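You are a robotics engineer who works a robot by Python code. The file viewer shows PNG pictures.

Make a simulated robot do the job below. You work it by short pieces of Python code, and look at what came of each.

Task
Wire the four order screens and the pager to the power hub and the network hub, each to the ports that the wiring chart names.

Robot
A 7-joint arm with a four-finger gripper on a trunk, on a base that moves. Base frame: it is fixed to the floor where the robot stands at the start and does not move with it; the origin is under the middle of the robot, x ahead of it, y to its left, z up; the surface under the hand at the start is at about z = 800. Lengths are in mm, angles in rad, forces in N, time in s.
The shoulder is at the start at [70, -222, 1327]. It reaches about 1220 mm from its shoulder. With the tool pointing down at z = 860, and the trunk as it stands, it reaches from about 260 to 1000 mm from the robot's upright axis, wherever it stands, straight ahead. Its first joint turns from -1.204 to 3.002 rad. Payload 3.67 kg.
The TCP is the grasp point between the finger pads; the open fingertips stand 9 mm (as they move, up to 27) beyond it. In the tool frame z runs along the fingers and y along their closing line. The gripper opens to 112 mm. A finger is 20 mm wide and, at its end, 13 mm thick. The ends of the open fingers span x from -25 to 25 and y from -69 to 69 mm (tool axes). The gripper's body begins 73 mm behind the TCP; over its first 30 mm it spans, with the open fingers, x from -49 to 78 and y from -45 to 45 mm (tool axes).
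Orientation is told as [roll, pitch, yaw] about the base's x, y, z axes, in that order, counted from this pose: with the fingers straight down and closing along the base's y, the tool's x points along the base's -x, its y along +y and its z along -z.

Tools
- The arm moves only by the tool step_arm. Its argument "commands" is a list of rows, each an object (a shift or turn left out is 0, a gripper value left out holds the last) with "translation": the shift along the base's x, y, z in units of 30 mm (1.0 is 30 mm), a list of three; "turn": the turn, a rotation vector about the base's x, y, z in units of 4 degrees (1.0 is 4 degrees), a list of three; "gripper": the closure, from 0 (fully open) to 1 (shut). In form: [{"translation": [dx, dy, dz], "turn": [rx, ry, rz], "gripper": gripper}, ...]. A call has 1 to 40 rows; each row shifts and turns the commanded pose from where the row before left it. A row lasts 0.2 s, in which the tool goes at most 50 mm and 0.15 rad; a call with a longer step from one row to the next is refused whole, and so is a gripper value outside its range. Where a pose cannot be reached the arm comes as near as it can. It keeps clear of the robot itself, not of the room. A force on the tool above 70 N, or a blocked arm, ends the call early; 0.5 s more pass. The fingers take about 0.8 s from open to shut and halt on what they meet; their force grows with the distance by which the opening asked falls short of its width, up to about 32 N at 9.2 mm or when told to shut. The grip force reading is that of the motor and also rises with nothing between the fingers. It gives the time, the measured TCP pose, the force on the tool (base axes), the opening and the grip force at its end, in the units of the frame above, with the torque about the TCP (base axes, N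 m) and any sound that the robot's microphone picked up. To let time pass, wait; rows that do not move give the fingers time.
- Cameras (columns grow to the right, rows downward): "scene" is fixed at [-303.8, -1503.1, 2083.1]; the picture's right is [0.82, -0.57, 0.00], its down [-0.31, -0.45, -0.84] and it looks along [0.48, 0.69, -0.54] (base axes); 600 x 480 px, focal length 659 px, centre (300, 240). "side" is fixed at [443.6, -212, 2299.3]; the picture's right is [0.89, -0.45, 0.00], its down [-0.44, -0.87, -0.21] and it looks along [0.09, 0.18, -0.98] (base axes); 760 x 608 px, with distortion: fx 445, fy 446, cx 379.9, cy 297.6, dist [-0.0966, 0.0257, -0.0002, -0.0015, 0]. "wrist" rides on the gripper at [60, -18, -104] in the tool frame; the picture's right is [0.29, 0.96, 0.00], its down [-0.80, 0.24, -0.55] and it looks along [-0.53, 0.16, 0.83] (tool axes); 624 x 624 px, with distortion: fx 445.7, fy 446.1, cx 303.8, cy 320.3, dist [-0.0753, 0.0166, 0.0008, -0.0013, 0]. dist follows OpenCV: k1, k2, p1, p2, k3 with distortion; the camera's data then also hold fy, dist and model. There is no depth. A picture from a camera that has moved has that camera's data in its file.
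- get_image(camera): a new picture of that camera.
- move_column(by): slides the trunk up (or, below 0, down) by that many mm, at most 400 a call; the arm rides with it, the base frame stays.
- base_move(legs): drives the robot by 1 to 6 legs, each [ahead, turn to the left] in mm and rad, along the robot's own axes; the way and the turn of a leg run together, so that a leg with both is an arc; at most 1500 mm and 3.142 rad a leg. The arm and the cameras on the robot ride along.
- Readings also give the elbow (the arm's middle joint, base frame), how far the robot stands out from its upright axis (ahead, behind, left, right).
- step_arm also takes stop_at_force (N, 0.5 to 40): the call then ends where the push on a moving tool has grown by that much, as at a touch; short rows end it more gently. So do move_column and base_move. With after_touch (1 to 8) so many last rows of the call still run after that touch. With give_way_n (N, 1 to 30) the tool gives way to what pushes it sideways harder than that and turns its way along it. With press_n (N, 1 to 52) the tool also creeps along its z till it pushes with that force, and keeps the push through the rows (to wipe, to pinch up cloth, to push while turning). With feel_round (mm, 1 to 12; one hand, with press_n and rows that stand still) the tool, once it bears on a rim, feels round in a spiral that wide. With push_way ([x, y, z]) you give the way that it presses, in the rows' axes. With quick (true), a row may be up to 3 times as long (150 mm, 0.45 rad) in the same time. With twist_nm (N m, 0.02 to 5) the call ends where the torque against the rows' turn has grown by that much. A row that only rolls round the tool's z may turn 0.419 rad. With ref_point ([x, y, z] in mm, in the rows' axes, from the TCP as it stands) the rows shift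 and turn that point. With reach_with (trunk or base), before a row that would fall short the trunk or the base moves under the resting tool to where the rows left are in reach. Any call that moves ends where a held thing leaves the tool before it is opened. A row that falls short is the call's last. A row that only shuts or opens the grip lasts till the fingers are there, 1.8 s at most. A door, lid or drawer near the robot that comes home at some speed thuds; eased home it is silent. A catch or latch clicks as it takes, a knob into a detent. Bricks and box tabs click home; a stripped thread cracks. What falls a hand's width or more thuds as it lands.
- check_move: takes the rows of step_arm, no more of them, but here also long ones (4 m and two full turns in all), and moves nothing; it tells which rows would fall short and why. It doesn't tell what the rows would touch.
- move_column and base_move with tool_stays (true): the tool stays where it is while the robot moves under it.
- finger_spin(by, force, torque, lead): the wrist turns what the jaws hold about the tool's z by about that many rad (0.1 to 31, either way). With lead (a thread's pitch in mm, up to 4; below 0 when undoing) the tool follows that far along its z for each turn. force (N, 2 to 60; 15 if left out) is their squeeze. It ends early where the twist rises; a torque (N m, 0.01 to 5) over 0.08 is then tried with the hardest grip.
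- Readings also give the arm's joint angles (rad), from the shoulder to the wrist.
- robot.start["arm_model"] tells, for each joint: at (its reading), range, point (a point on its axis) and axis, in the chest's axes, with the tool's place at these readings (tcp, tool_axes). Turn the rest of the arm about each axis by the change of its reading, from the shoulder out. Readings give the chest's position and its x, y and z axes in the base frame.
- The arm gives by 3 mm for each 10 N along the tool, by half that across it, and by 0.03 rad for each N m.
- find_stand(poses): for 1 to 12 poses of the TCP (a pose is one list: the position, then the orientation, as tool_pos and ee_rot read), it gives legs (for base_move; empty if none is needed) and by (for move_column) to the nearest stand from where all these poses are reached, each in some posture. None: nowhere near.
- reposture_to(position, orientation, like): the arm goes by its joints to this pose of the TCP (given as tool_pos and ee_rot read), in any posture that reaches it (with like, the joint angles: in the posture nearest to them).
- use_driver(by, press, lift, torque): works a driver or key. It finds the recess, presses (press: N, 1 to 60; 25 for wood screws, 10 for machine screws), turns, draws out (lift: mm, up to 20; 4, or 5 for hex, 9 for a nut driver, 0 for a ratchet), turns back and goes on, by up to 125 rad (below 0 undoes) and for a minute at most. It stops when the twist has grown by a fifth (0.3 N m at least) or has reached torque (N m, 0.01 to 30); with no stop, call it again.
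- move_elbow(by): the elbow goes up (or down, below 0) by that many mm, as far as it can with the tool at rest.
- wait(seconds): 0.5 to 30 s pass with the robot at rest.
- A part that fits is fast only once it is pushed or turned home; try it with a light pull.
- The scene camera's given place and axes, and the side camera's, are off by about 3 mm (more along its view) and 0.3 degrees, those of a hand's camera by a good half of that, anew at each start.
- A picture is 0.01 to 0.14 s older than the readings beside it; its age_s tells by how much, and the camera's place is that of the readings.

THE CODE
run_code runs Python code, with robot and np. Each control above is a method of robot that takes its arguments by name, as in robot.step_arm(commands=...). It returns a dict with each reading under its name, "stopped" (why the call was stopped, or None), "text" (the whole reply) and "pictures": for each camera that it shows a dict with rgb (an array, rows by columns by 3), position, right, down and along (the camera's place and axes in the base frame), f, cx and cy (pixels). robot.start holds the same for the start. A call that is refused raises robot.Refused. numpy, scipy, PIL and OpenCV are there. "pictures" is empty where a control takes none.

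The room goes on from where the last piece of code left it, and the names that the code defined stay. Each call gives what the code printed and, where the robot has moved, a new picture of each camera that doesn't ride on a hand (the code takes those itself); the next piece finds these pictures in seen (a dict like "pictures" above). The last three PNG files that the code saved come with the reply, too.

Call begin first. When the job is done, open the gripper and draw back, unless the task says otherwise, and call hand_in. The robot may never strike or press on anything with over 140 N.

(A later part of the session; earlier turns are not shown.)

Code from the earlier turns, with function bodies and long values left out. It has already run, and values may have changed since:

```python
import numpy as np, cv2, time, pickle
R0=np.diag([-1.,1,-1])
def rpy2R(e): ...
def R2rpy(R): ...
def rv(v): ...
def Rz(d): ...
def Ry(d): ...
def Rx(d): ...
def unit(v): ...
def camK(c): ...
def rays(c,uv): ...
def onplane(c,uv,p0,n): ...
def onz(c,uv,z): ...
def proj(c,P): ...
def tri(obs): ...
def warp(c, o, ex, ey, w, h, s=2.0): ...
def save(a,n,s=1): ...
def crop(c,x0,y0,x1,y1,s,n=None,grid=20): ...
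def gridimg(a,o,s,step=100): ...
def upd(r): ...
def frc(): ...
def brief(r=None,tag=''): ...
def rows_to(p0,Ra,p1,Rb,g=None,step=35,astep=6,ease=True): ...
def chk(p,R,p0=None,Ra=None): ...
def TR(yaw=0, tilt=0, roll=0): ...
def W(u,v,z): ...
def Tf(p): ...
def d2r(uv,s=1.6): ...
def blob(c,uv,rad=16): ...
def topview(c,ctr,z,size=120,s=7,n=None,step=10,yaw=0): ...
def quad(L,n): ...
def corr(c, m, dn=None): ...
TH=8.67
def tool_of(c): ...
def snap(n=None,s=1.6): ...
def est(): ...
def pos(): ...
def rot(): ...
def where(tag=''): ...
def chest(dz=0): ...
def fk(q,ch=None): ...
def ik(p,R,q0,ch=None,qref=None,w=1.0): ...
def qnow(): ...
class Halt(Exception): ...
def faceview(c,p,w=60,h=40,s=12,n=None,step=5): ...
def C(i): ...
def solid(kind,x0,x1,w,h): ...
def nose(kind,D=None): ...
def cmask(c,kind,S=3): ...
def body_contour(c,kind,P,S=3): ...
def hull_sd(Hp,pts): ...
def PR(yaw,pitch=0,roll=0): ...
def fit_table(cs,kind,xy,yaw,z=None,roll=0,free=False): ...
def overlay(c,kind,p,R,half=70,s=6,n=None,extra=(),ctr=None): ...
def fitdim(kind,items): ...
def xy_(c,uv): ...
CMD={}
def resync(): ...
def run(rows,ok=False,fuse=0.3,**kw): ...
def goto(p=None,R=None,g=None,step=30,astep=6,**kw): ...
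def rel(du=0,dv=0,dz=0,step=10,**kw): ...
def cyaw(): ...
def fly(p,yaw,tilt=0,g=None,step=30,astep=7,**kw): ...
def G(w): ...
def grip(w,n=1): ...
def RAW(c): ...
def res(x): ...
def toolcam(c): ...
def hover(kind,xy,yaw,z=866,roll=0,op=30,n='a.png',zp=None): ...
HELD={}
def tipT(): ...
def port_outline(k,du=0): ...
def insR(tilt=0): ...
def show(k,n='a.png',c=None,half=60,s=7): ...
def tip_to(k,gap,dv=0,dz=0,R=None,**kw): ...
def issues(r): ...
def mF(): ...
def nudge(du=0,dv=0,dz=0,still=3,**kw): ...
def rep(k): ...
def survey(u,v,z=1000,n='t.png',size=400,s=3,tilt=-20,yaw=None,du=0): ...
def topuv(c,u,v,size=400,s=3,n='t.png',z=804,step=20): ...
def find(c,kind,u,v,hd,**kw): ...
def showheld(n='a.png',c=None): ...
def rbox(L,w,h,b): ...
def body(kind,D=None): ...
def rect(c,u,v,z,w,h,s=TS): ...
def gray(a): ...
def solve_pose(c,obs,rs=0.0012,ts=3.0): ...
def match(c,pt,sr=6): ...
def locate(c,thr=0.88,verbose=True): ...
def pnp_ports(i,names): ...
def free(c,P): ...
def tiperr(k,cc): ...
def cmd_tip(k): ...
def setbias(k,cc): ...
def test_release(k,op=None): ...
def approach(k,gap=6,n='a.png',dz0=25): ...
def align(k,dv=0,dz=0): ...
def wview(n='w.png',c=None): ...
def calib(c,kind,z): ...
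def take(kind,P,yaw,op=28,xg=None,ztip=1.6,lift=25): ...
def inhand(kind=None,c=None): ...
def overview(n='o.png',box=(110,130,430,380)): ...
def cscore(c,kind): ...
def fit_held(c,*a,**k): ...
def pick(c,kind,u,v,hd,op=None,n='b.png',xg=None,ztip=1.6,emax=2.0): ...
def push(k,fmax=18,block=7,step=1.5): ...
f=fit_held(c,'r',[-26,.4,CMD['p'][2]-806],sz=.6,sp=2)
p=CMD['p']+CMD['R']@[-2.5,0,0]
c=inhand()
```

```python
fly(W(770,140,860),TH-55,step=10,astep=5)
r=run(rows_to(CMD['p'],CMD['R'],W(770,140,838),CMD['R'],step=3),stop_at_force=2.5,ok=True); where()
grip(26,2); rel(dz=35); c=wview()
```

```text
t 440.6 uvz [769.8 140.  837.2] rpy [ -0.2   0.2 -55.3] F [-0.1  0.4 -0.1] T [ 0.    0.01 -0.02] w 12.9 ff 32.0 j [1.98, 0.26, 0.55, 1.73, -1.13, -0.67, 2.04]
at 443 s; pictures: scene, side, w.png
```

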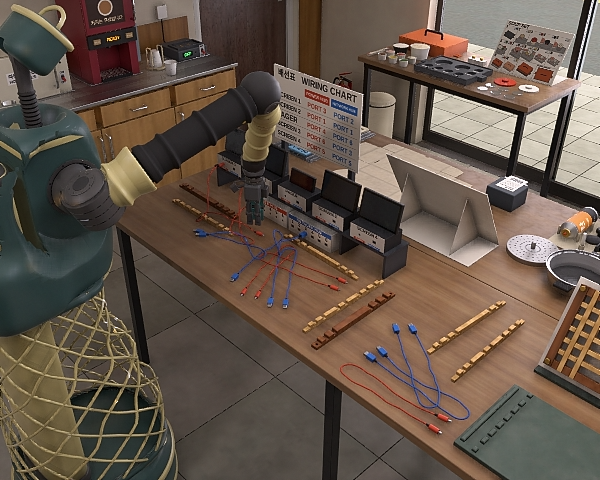

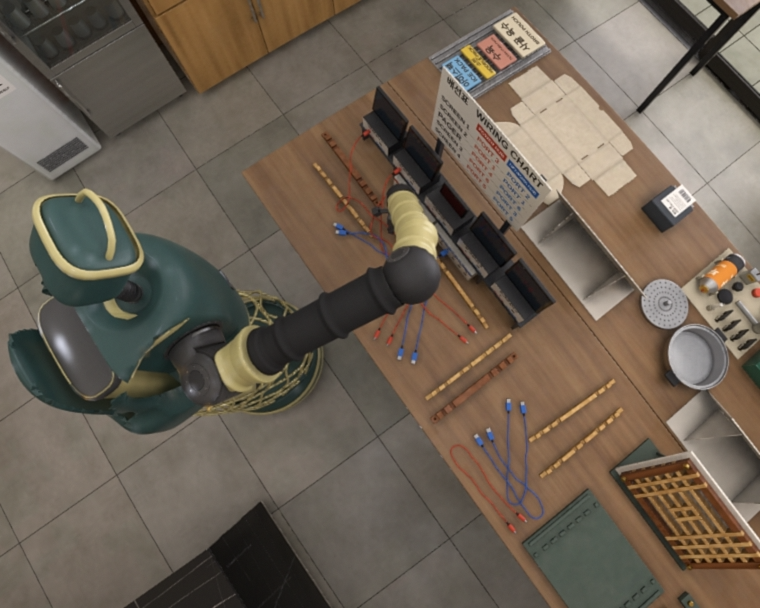

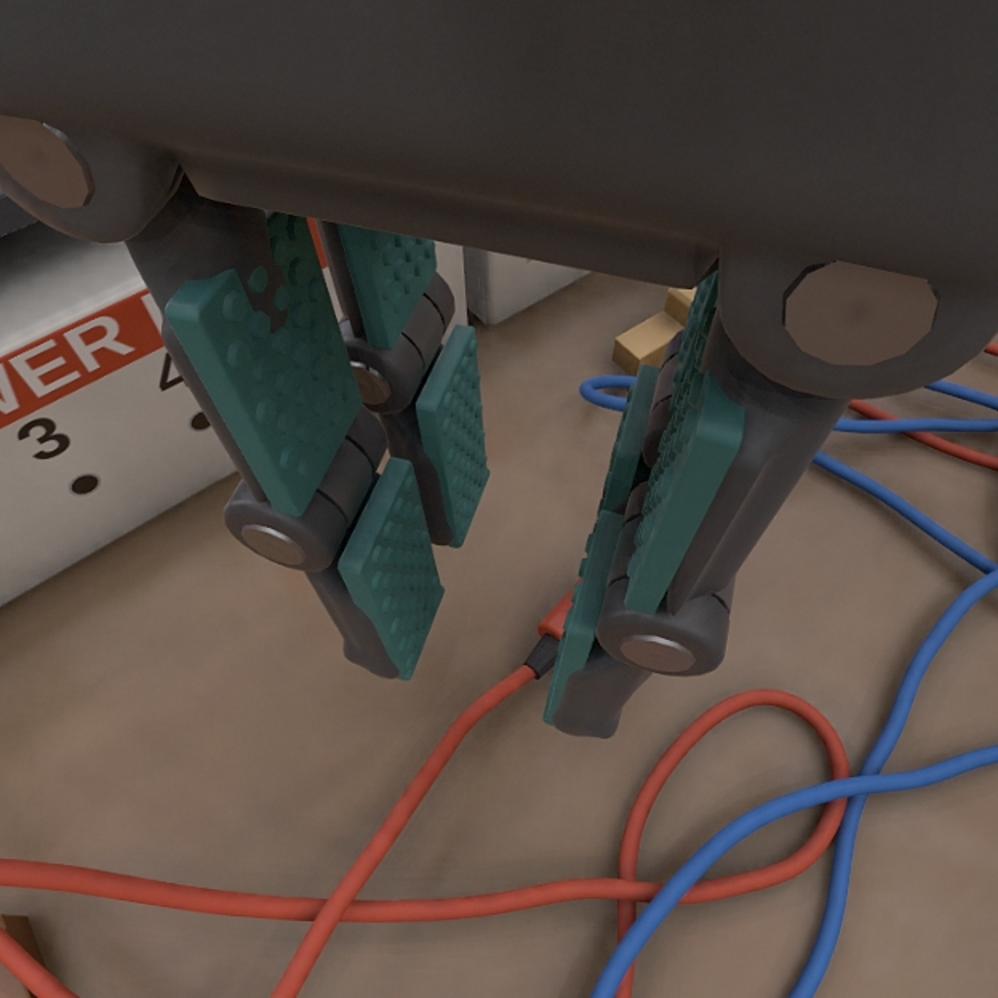

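```python
grip(60); c=snap()
p=Tf(onz(c,d2r((565,605)),806)[0]); print(p)
topuv(c,770,140,160,6,'t.png')
f=find(c,'r',p[0],p[1],-72)
```

```text
[769.99 121.16 806.  ]
found uv [766.6 116.  806. ] heading -79.1 rms 0.83
at 444 s; pictures: scene, side, t.png
```

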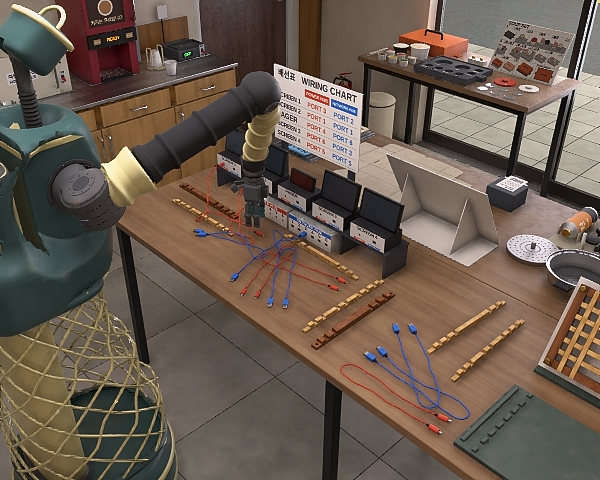

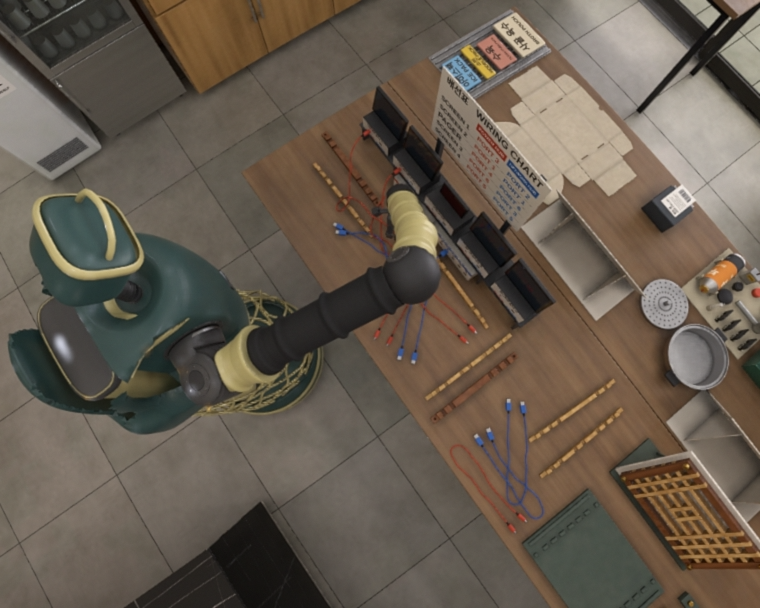

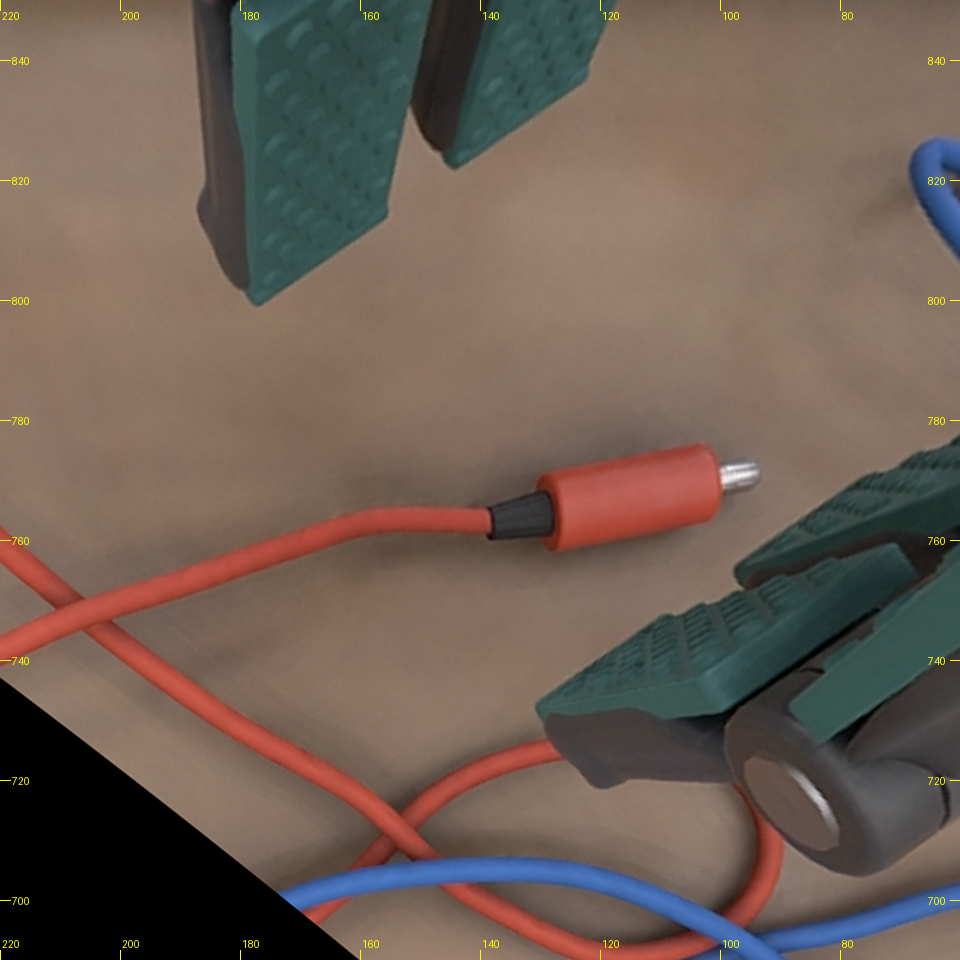

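```python
pick(c,'r',766.6,116,-79,op=24)
fly(W(790,195,875),TH,step=12,astep=6); c=inhand()
cc=approach('P3',dz0=15); wview(c=cc);
```

```text
found uv [766.6 116.  806. ] heading -79.1 rms 0.83
plug [742.12 231.03 806.  ] yaw -70.3 rms 0.66
shut t 451.2 uvz [764.4 138.4 828.6] rpy [ -0.1   0.1 -79. ] F [ 0.4 -0.7  0.8] T [-0.02  0.01  0.05] w 12.8 ff 32.2 j [2.0, 0.2, 0.47, 1.74, -1.05, -0.59, 2.42] 
held [-21.62   0.31  22.18] pitch,yaw,rms [0.81 0.19 0.28]
held [-22.1    0.28  22.39] pitch,yaw,rms [0.86 0.37 0.42]
 t 459.0 uvz [820.6 205.8 849.2] rpy [-0.   0.1  0.3] F [-1.1  0.2  0.2] T [-0.01  0.01 -0.04] w 12.8 ff 32.1 j [1.86, 0.25, 0.75, 1.55, -1.18, -0.86, 1.07] 
located by ['P3d', 'P5', 'P5d'] shift [ 1.34  0.21 -0.36] sd [0.27 0.21 0.27] res [0.  0.2 0.2]
tip-port (u,v,z) [-4.73  1.17  0.34] cmd [-5.98  0.32  0.17]
at 459 s; pictures: scene, side, b.png, a.png, w.png
```

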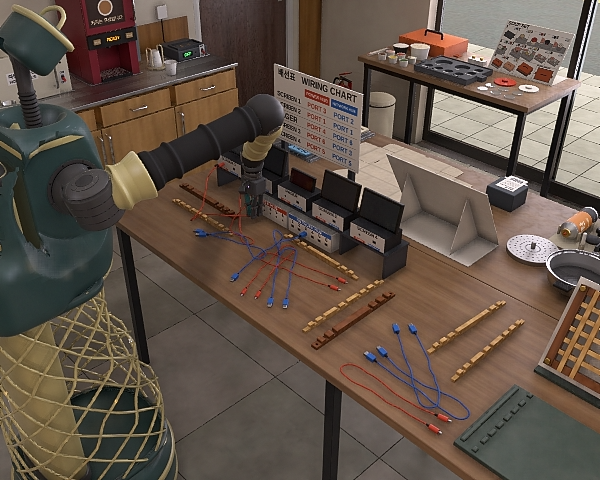

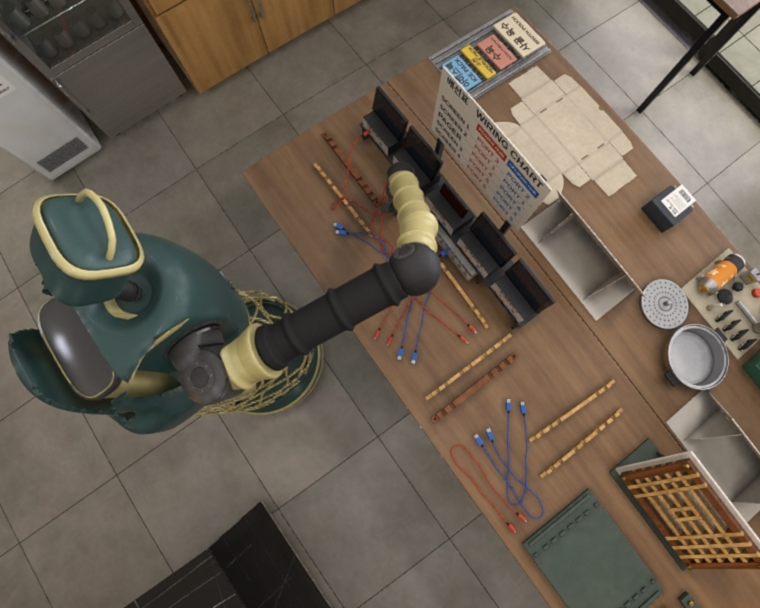

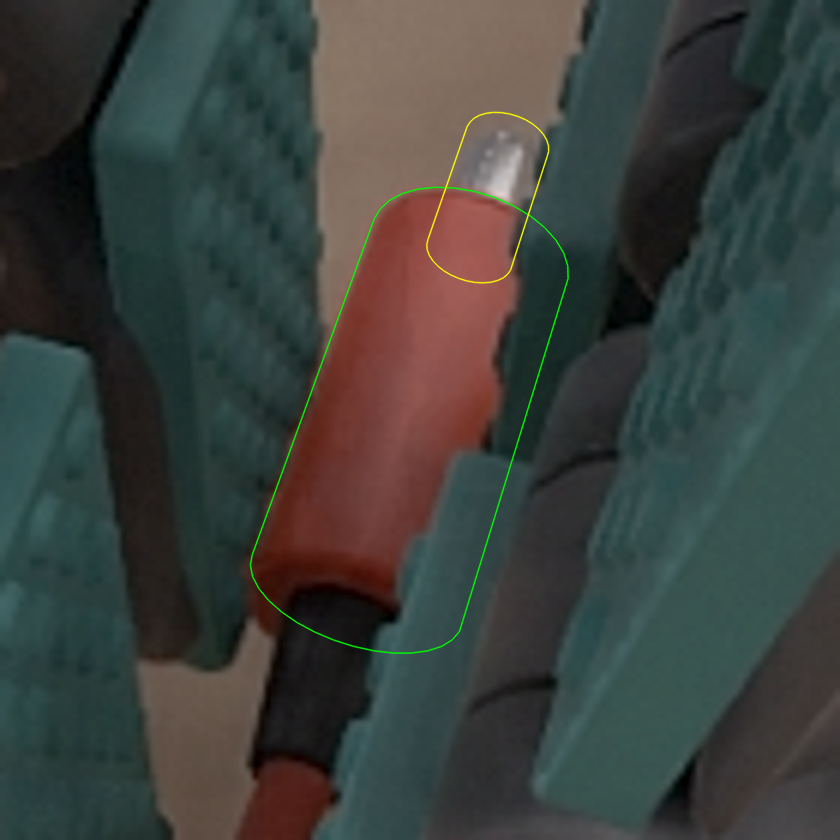

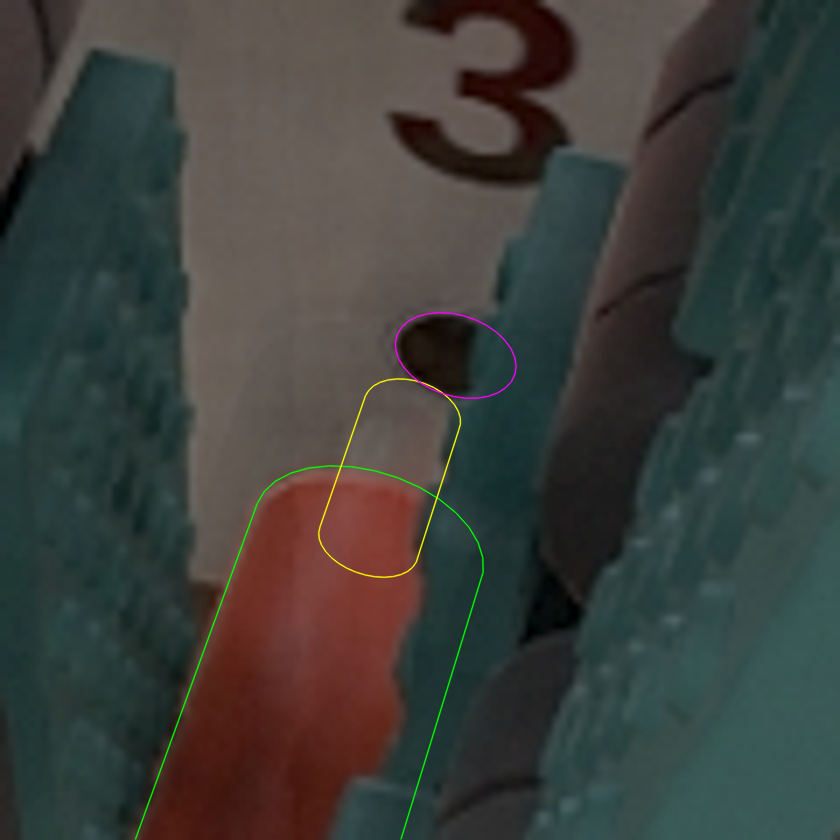

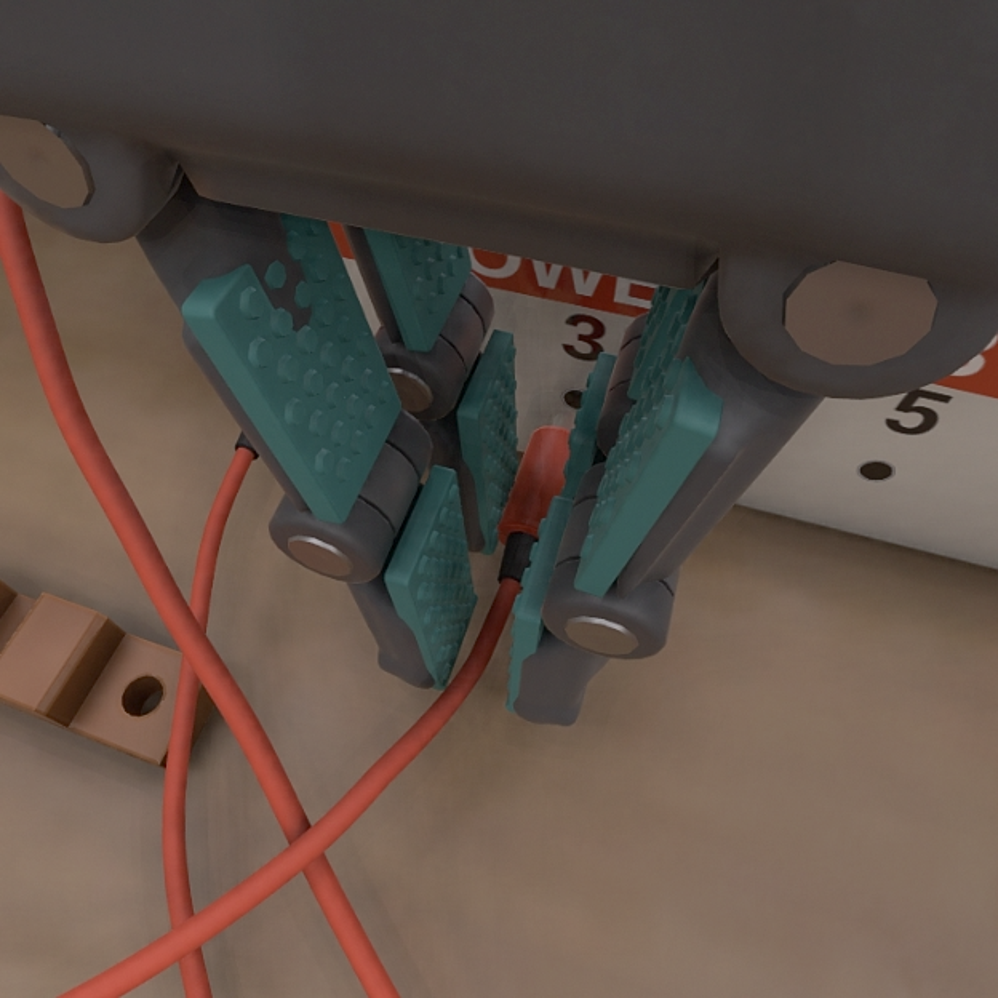

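```python
align('P3'); ok=push('P3'); print(ok)
if ok:
    test_release('P3')
    fly(W(760,190,920),TH,10,g=G(70)); c=wview()
    c=survey(660,170,1080,size=460,s=3,tilt=-15); where()
```

```text
-0.9:(0 0 1) -0.3:(-2 -0 1) -0.1:(-5 1 1) 0.1:(-9 -0 4)
BLOCKED at the face
False
at 462 s; pictures: scene, side
```

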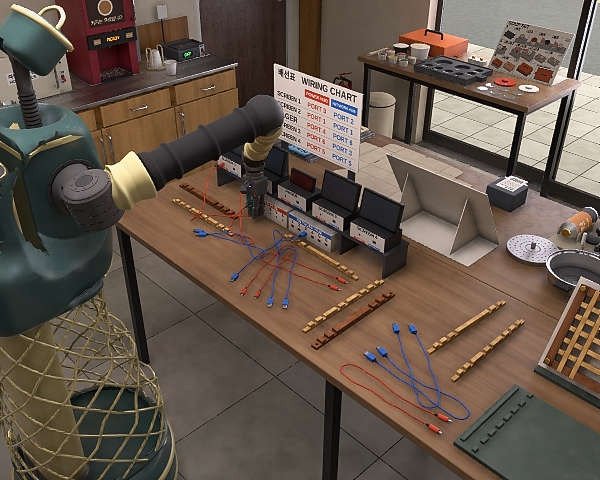

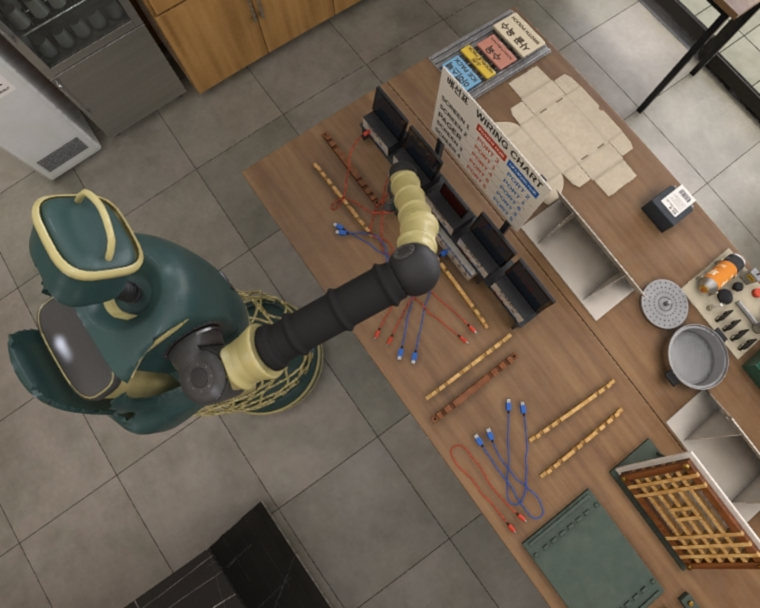

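```python
c=snap(); cc=locate(c,0.8); show('P3',c=cc,half=40,s=10); where()
f=fit_held(c,'r',[-22,.4,22.6],sz=.6,sp=2); print(f[0],f[2:])
```

```text
located by ['P3d', 'P3t', 'P5', 'P5d'] shift [-0.02  0.66 -0.49] sd [0.23 0.19 0.22] res [0.2 0.1 0.3 0.1]
tip-port (u,v,z) [ 0.33 -0.09  0.63] cmd [ 2.25 -0.85 -0.17]
 t 462.3 uvz [826.9 204.2 849.8] rpy [0.  0.2 0.2] F [-9.4  0.3  3.2] T [ 0.02  0.06 -0.02] w 12.8 ff 31.7 j [1.85, 0.25, 0.75, 1.53, -1.17, -0.87, 1.05] 
[-22.08   0.29  22.58] (np.float64(1.1505481476119872), np.float64(-0.029026789103518906), np.float64(0.4161202687965109))
at 462 s; pictures: a.png
```

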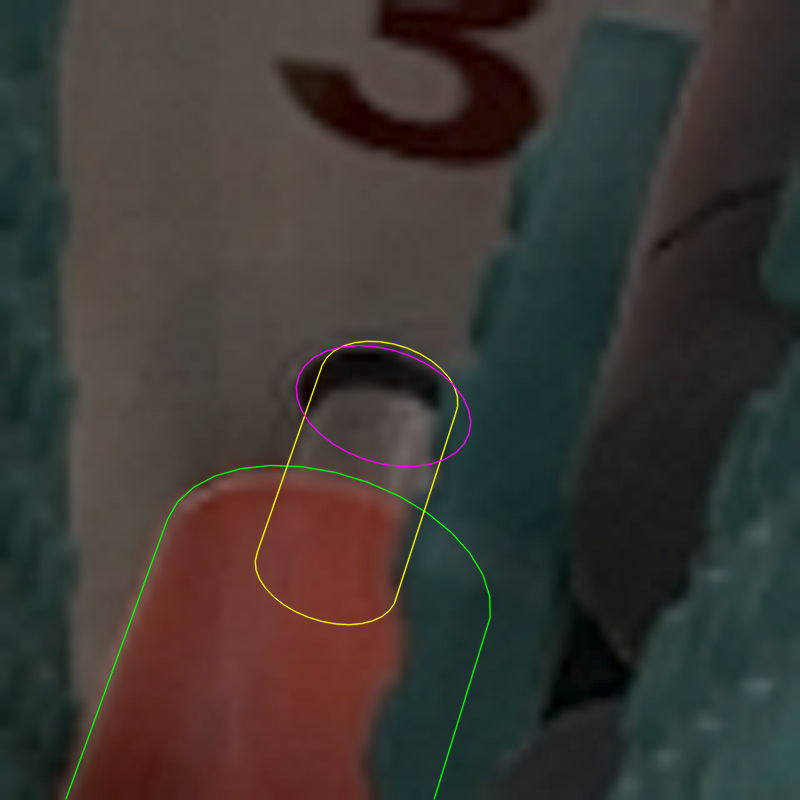

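```python
nudge(-5,0,0); nudge(0,0,1.2,still=1); ok=push('P3'); print(ok)
if ok:
    test_release('P3')
    fly(W(760,190,920),TH,10,g=G(70)); c=wview()
    c=survey(660,170,1080,size=460,s=3,tilt=-15); where()
else:
    c=snap(); cc=locate(c,0.8); show('P3',c=cc,half=40,s=10)
```

```text
>> ['heard: snap']
  (off by [-7.15 -0.85  0.22] [-0.28  0.89  0.21] )
-0.5:(-1 3 1) 0.8:(-2 2 2) 1.6:(-4 2 2) 2.7:(-5 1 2) 3.8:(-6 1 3) 3.6:(-10 -0 5) 5.9:(-8 0 3) 7.4:(-8 1 2)* 8.4:(-9 1 2) 8.2:(-14 2 3) 8.8:(-16 1 3) 8.8:(-20 -0 4)
True
pull test F [2.9 1.5 0.2] tip [ 8.2 -0.1  1.1]
released t 478.9 uvz [817.1 204.1 882.1] rpy [-0.   0.2  0.2] F [-0.4 -0.2 -0.1] T [ 0.01 -0.01 -0.02] w 19.8 ff 0.0 j [1.9, 0.26, 0.76, 1.58, -1.17, -0.89, 1.07] 
 t 482.7 uvz [ 660.2  169.7 1079.7] rpy [ 0.1 15.   0.2] F [-0.7 -0.5 -0.5] T [ 0.01 -0.   -0.03] w 111.5 ff 0.0 j [2.19, 0.46, 0.87, 1.92, -0.86, -1.18, 1.06]
at 483 s; pictures: scene, side, w.png, t.png
```

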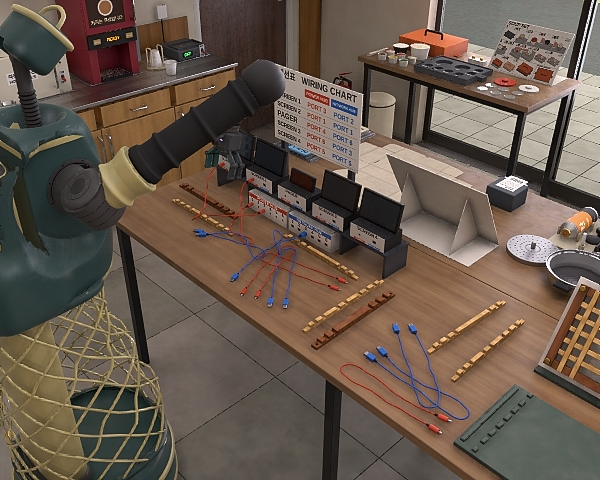

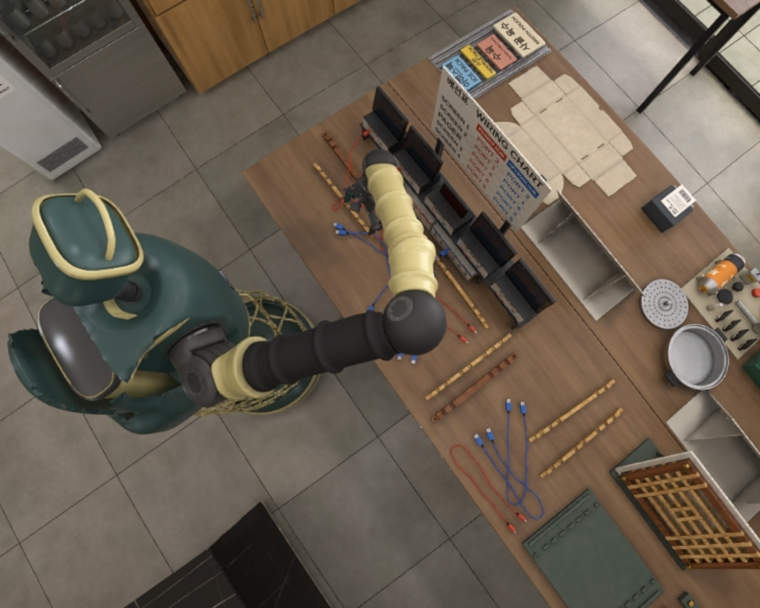

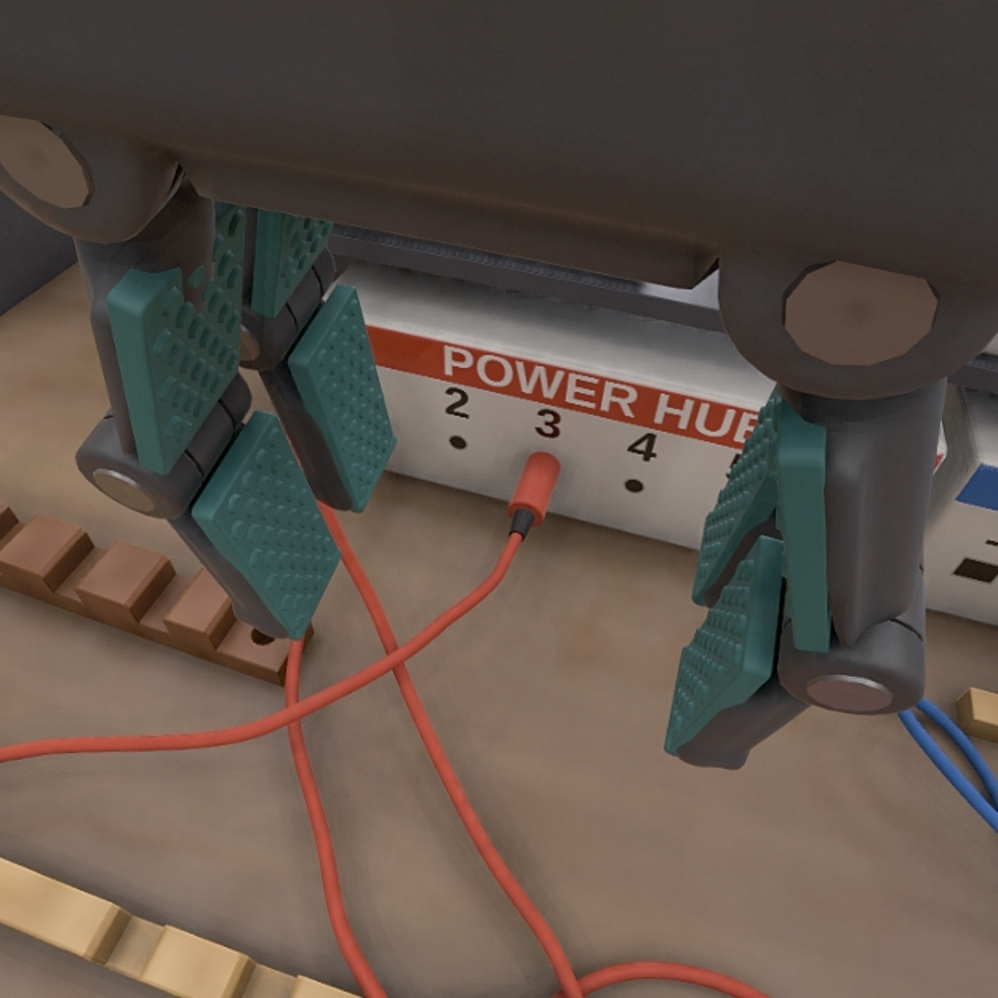

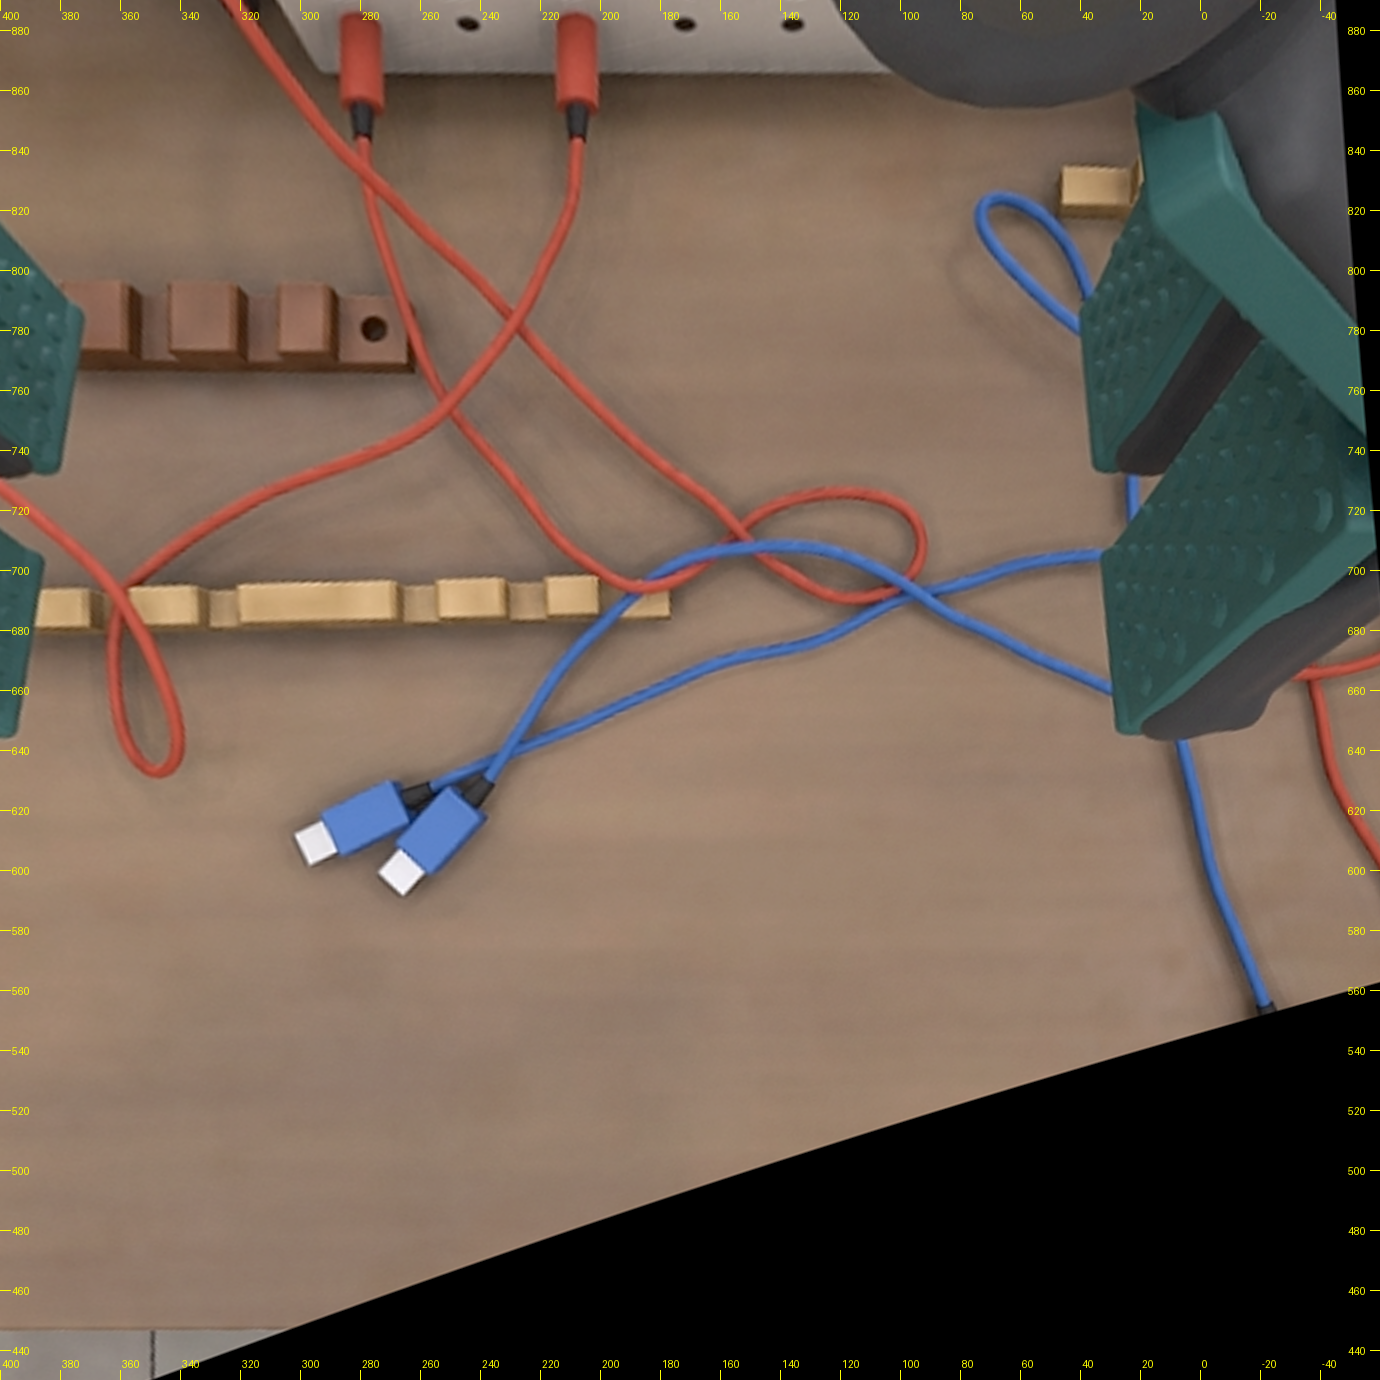

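```python
def align(k,dv=0,dz=0.8):
    t=cmd_tip(k); nudge(0,-t[1]+dv,-t[2]+dz,still=1)
c=survey(640,-140,1080,size=460,s=3,tilt=-15); where()
pick(c,'r',528,-155,210)
```

```text
t 485.8 uvz [ 640.6 -139.7 1081. ] rpy [ 0.1 15.   0. ] F [-0.8 -0.5 -0.1] T [-0.02 -0.02 -0.01] w 111.5 ff 0.0 j [2.4, 0.98, 0.6, 2.01, -1.08, -1.39, 0.73] 
found uv [ 527.1 -153.3  806. ] heading 208.8 rms 0.59
plug [542.99 -72.07 806.  ] yaw 217.4 rms 0.57
shut t 497.4 uvz [ 543.4 -141.8  829.2] rpy [  -0.1    0.1 -151.2] F [ 1.1  0.2 -0.1] T [0.   0.01 0.03] w 13.4 ff 32.4 j [2.08, 1.12, 0.45, 2.26, -1.85, -0.94, -2.5] 
held [-20.74   0.38  22.25] pitch,yaw,rms [ 2.65 -0.63  0.35]
at 499 s; pictures: scene, side, t.png, b.png
```

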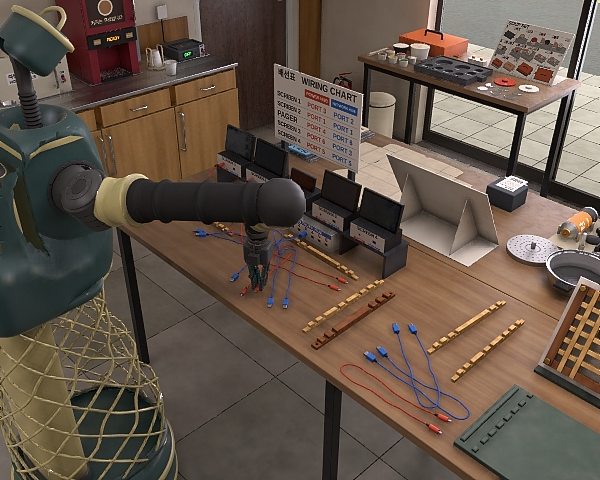

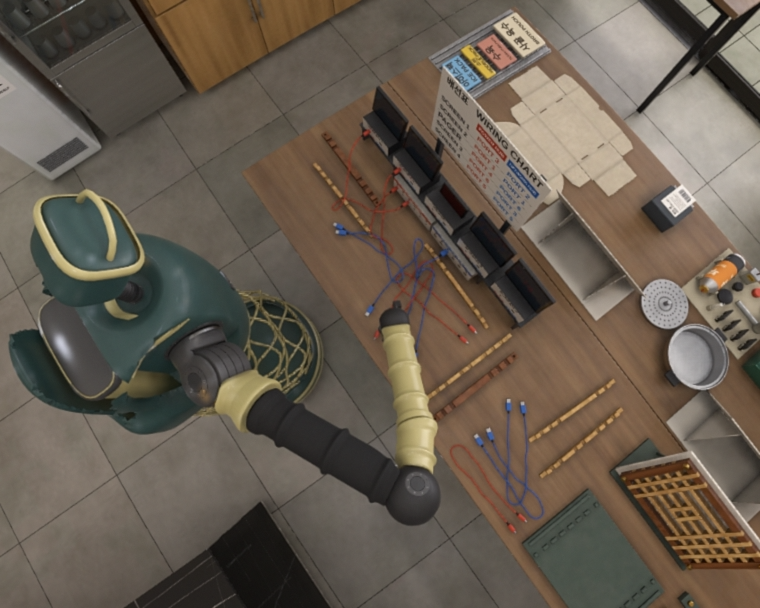

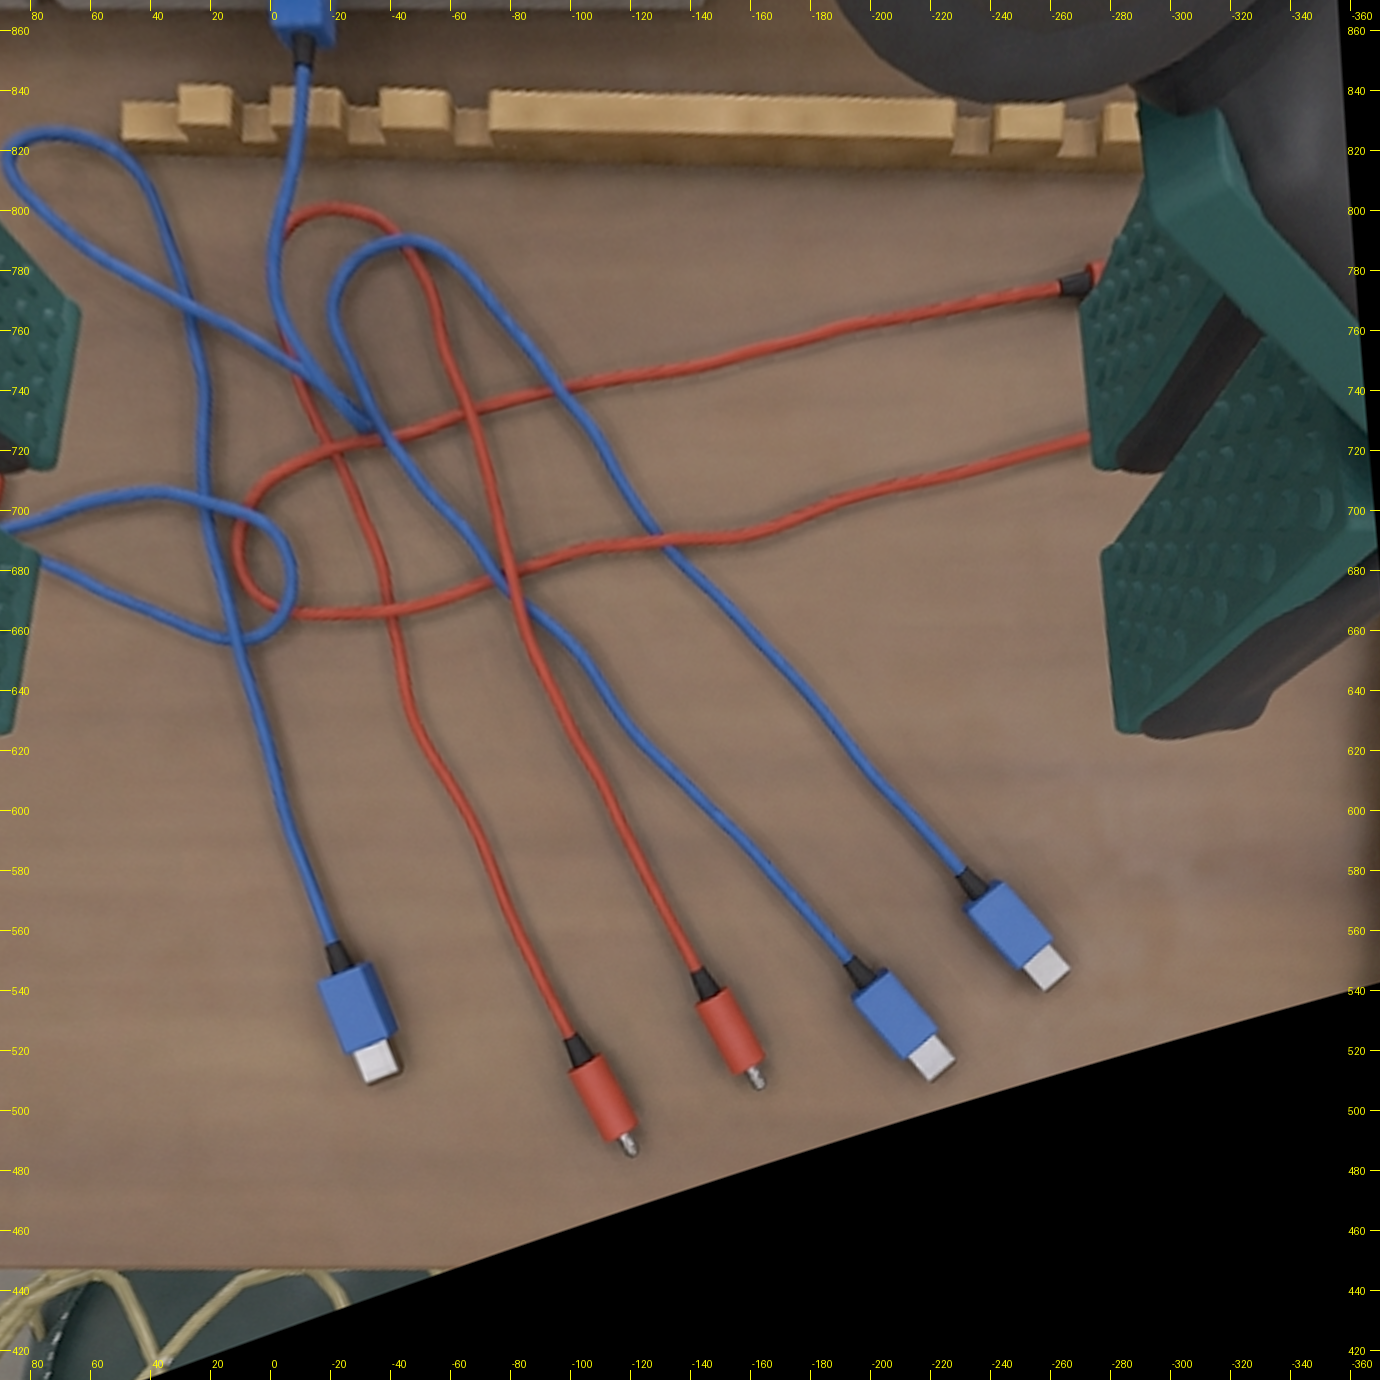

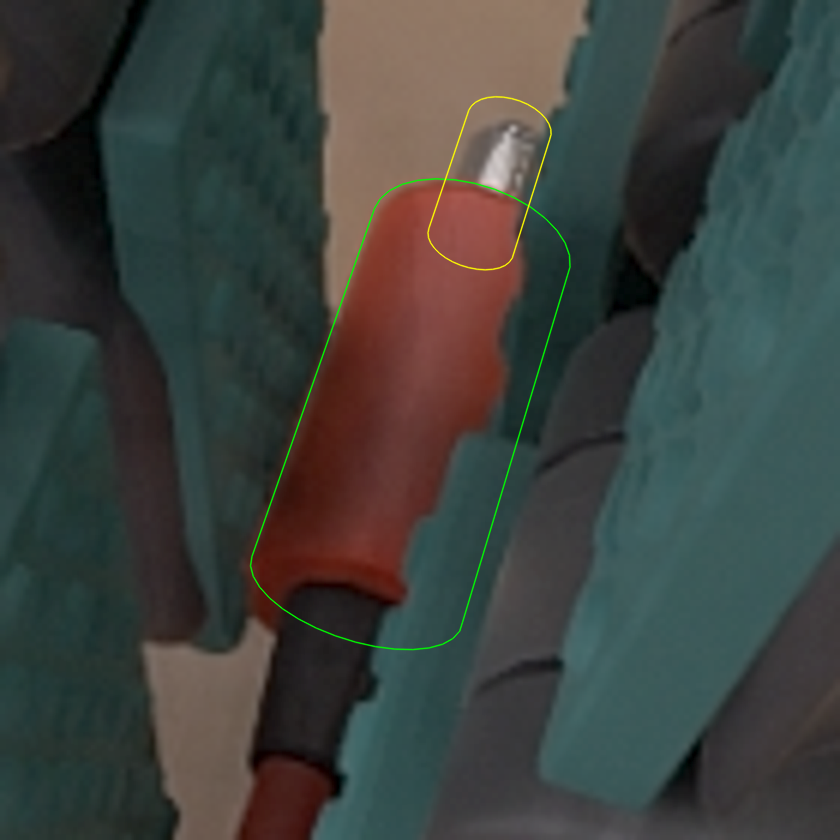

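```python
lib16=r'''
def inhand(kind=None,c=None):
    kind=HELD['k']; c=c or snap()
    f=fit_held(c,kind,[HELD['p'][0],.4,HELD['z0']],sz=0.6,sp=0.3)
    g=fit_held(c,kind,[HELD['p'][0],.4,HELD['z0']],sz=0.6,sp=6)
    print('held',f[0],'yaw,rms',np.round(f[3:],2),'| free pitch',round(g[2],1),'rms',round(g[4],2))
    if f[4]<1.2 and abs(f[3])<3: HELD.update(p=f[0],R=R0.copy())
    else: print('(fit not used)')
    return c
def finish(k,dz=0.8,dv=0):
    align(k,dv,dz); ok=push(k)
    if ok: test_release(k)
    else:
        c=snap(); cc=locate(c,0.8); show(k,c=cc or c,half=45,s=9); where(); raise Halt('not seated')
'''
open('lib16.py','w').write(lib16); exec(lib16)
inhand()
fly(W(590,-100,900),170,step=20); fly(W(690,20,915),70,step=20); fly(W(780,160,900),TH,step=20); where(); inhand()
cc=approach('P4',dz0=20); overview()
```

```text
held [-19.88   0.14  20.93] yaw,rms [-0.06  0.42] | free pitch 5.5 rms 0.35
 t 507.6 uvz [778.7 160.3 900.4] rpy [ 0.1  0.2 -0.1] F [-0.8 -0.3 -0.2] T [-0.01  0.02  0.  ] w 13.1 ff 31.6 j [1.9, 0.42, 0.84, 1.74, -1.31, -0.96, 1.15] 
held [-20.99   0.46  22.34] yaw,rms [1.13 0.42] | free pitch 2.0 rms 0.42
 t 511.5 uvz [821.4 170.3 847.9] rpy [ 0.1 -0.4  0.2] F [ 0.1 -0.   0.7] T [ 0.01  0.01 -0.02] w 13.1 ff 31.4 j [1.81, 0.36, 0.83, 1.59, -1.31, -0.93, 1.09] 
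located by ['P4', 'P4d', 'P6', 'P6d'] shift [0.36 0.35 0.75] sd [0.33 0.23 0.32] res [0.7 0.5 0.4 0.4]
tip-port (u,v,z) [-5.8   0.08  0.39] cmd [-6.03 -0.06 -0.11]
at 512 s; pictures: scene, side, a.png, o.png
```

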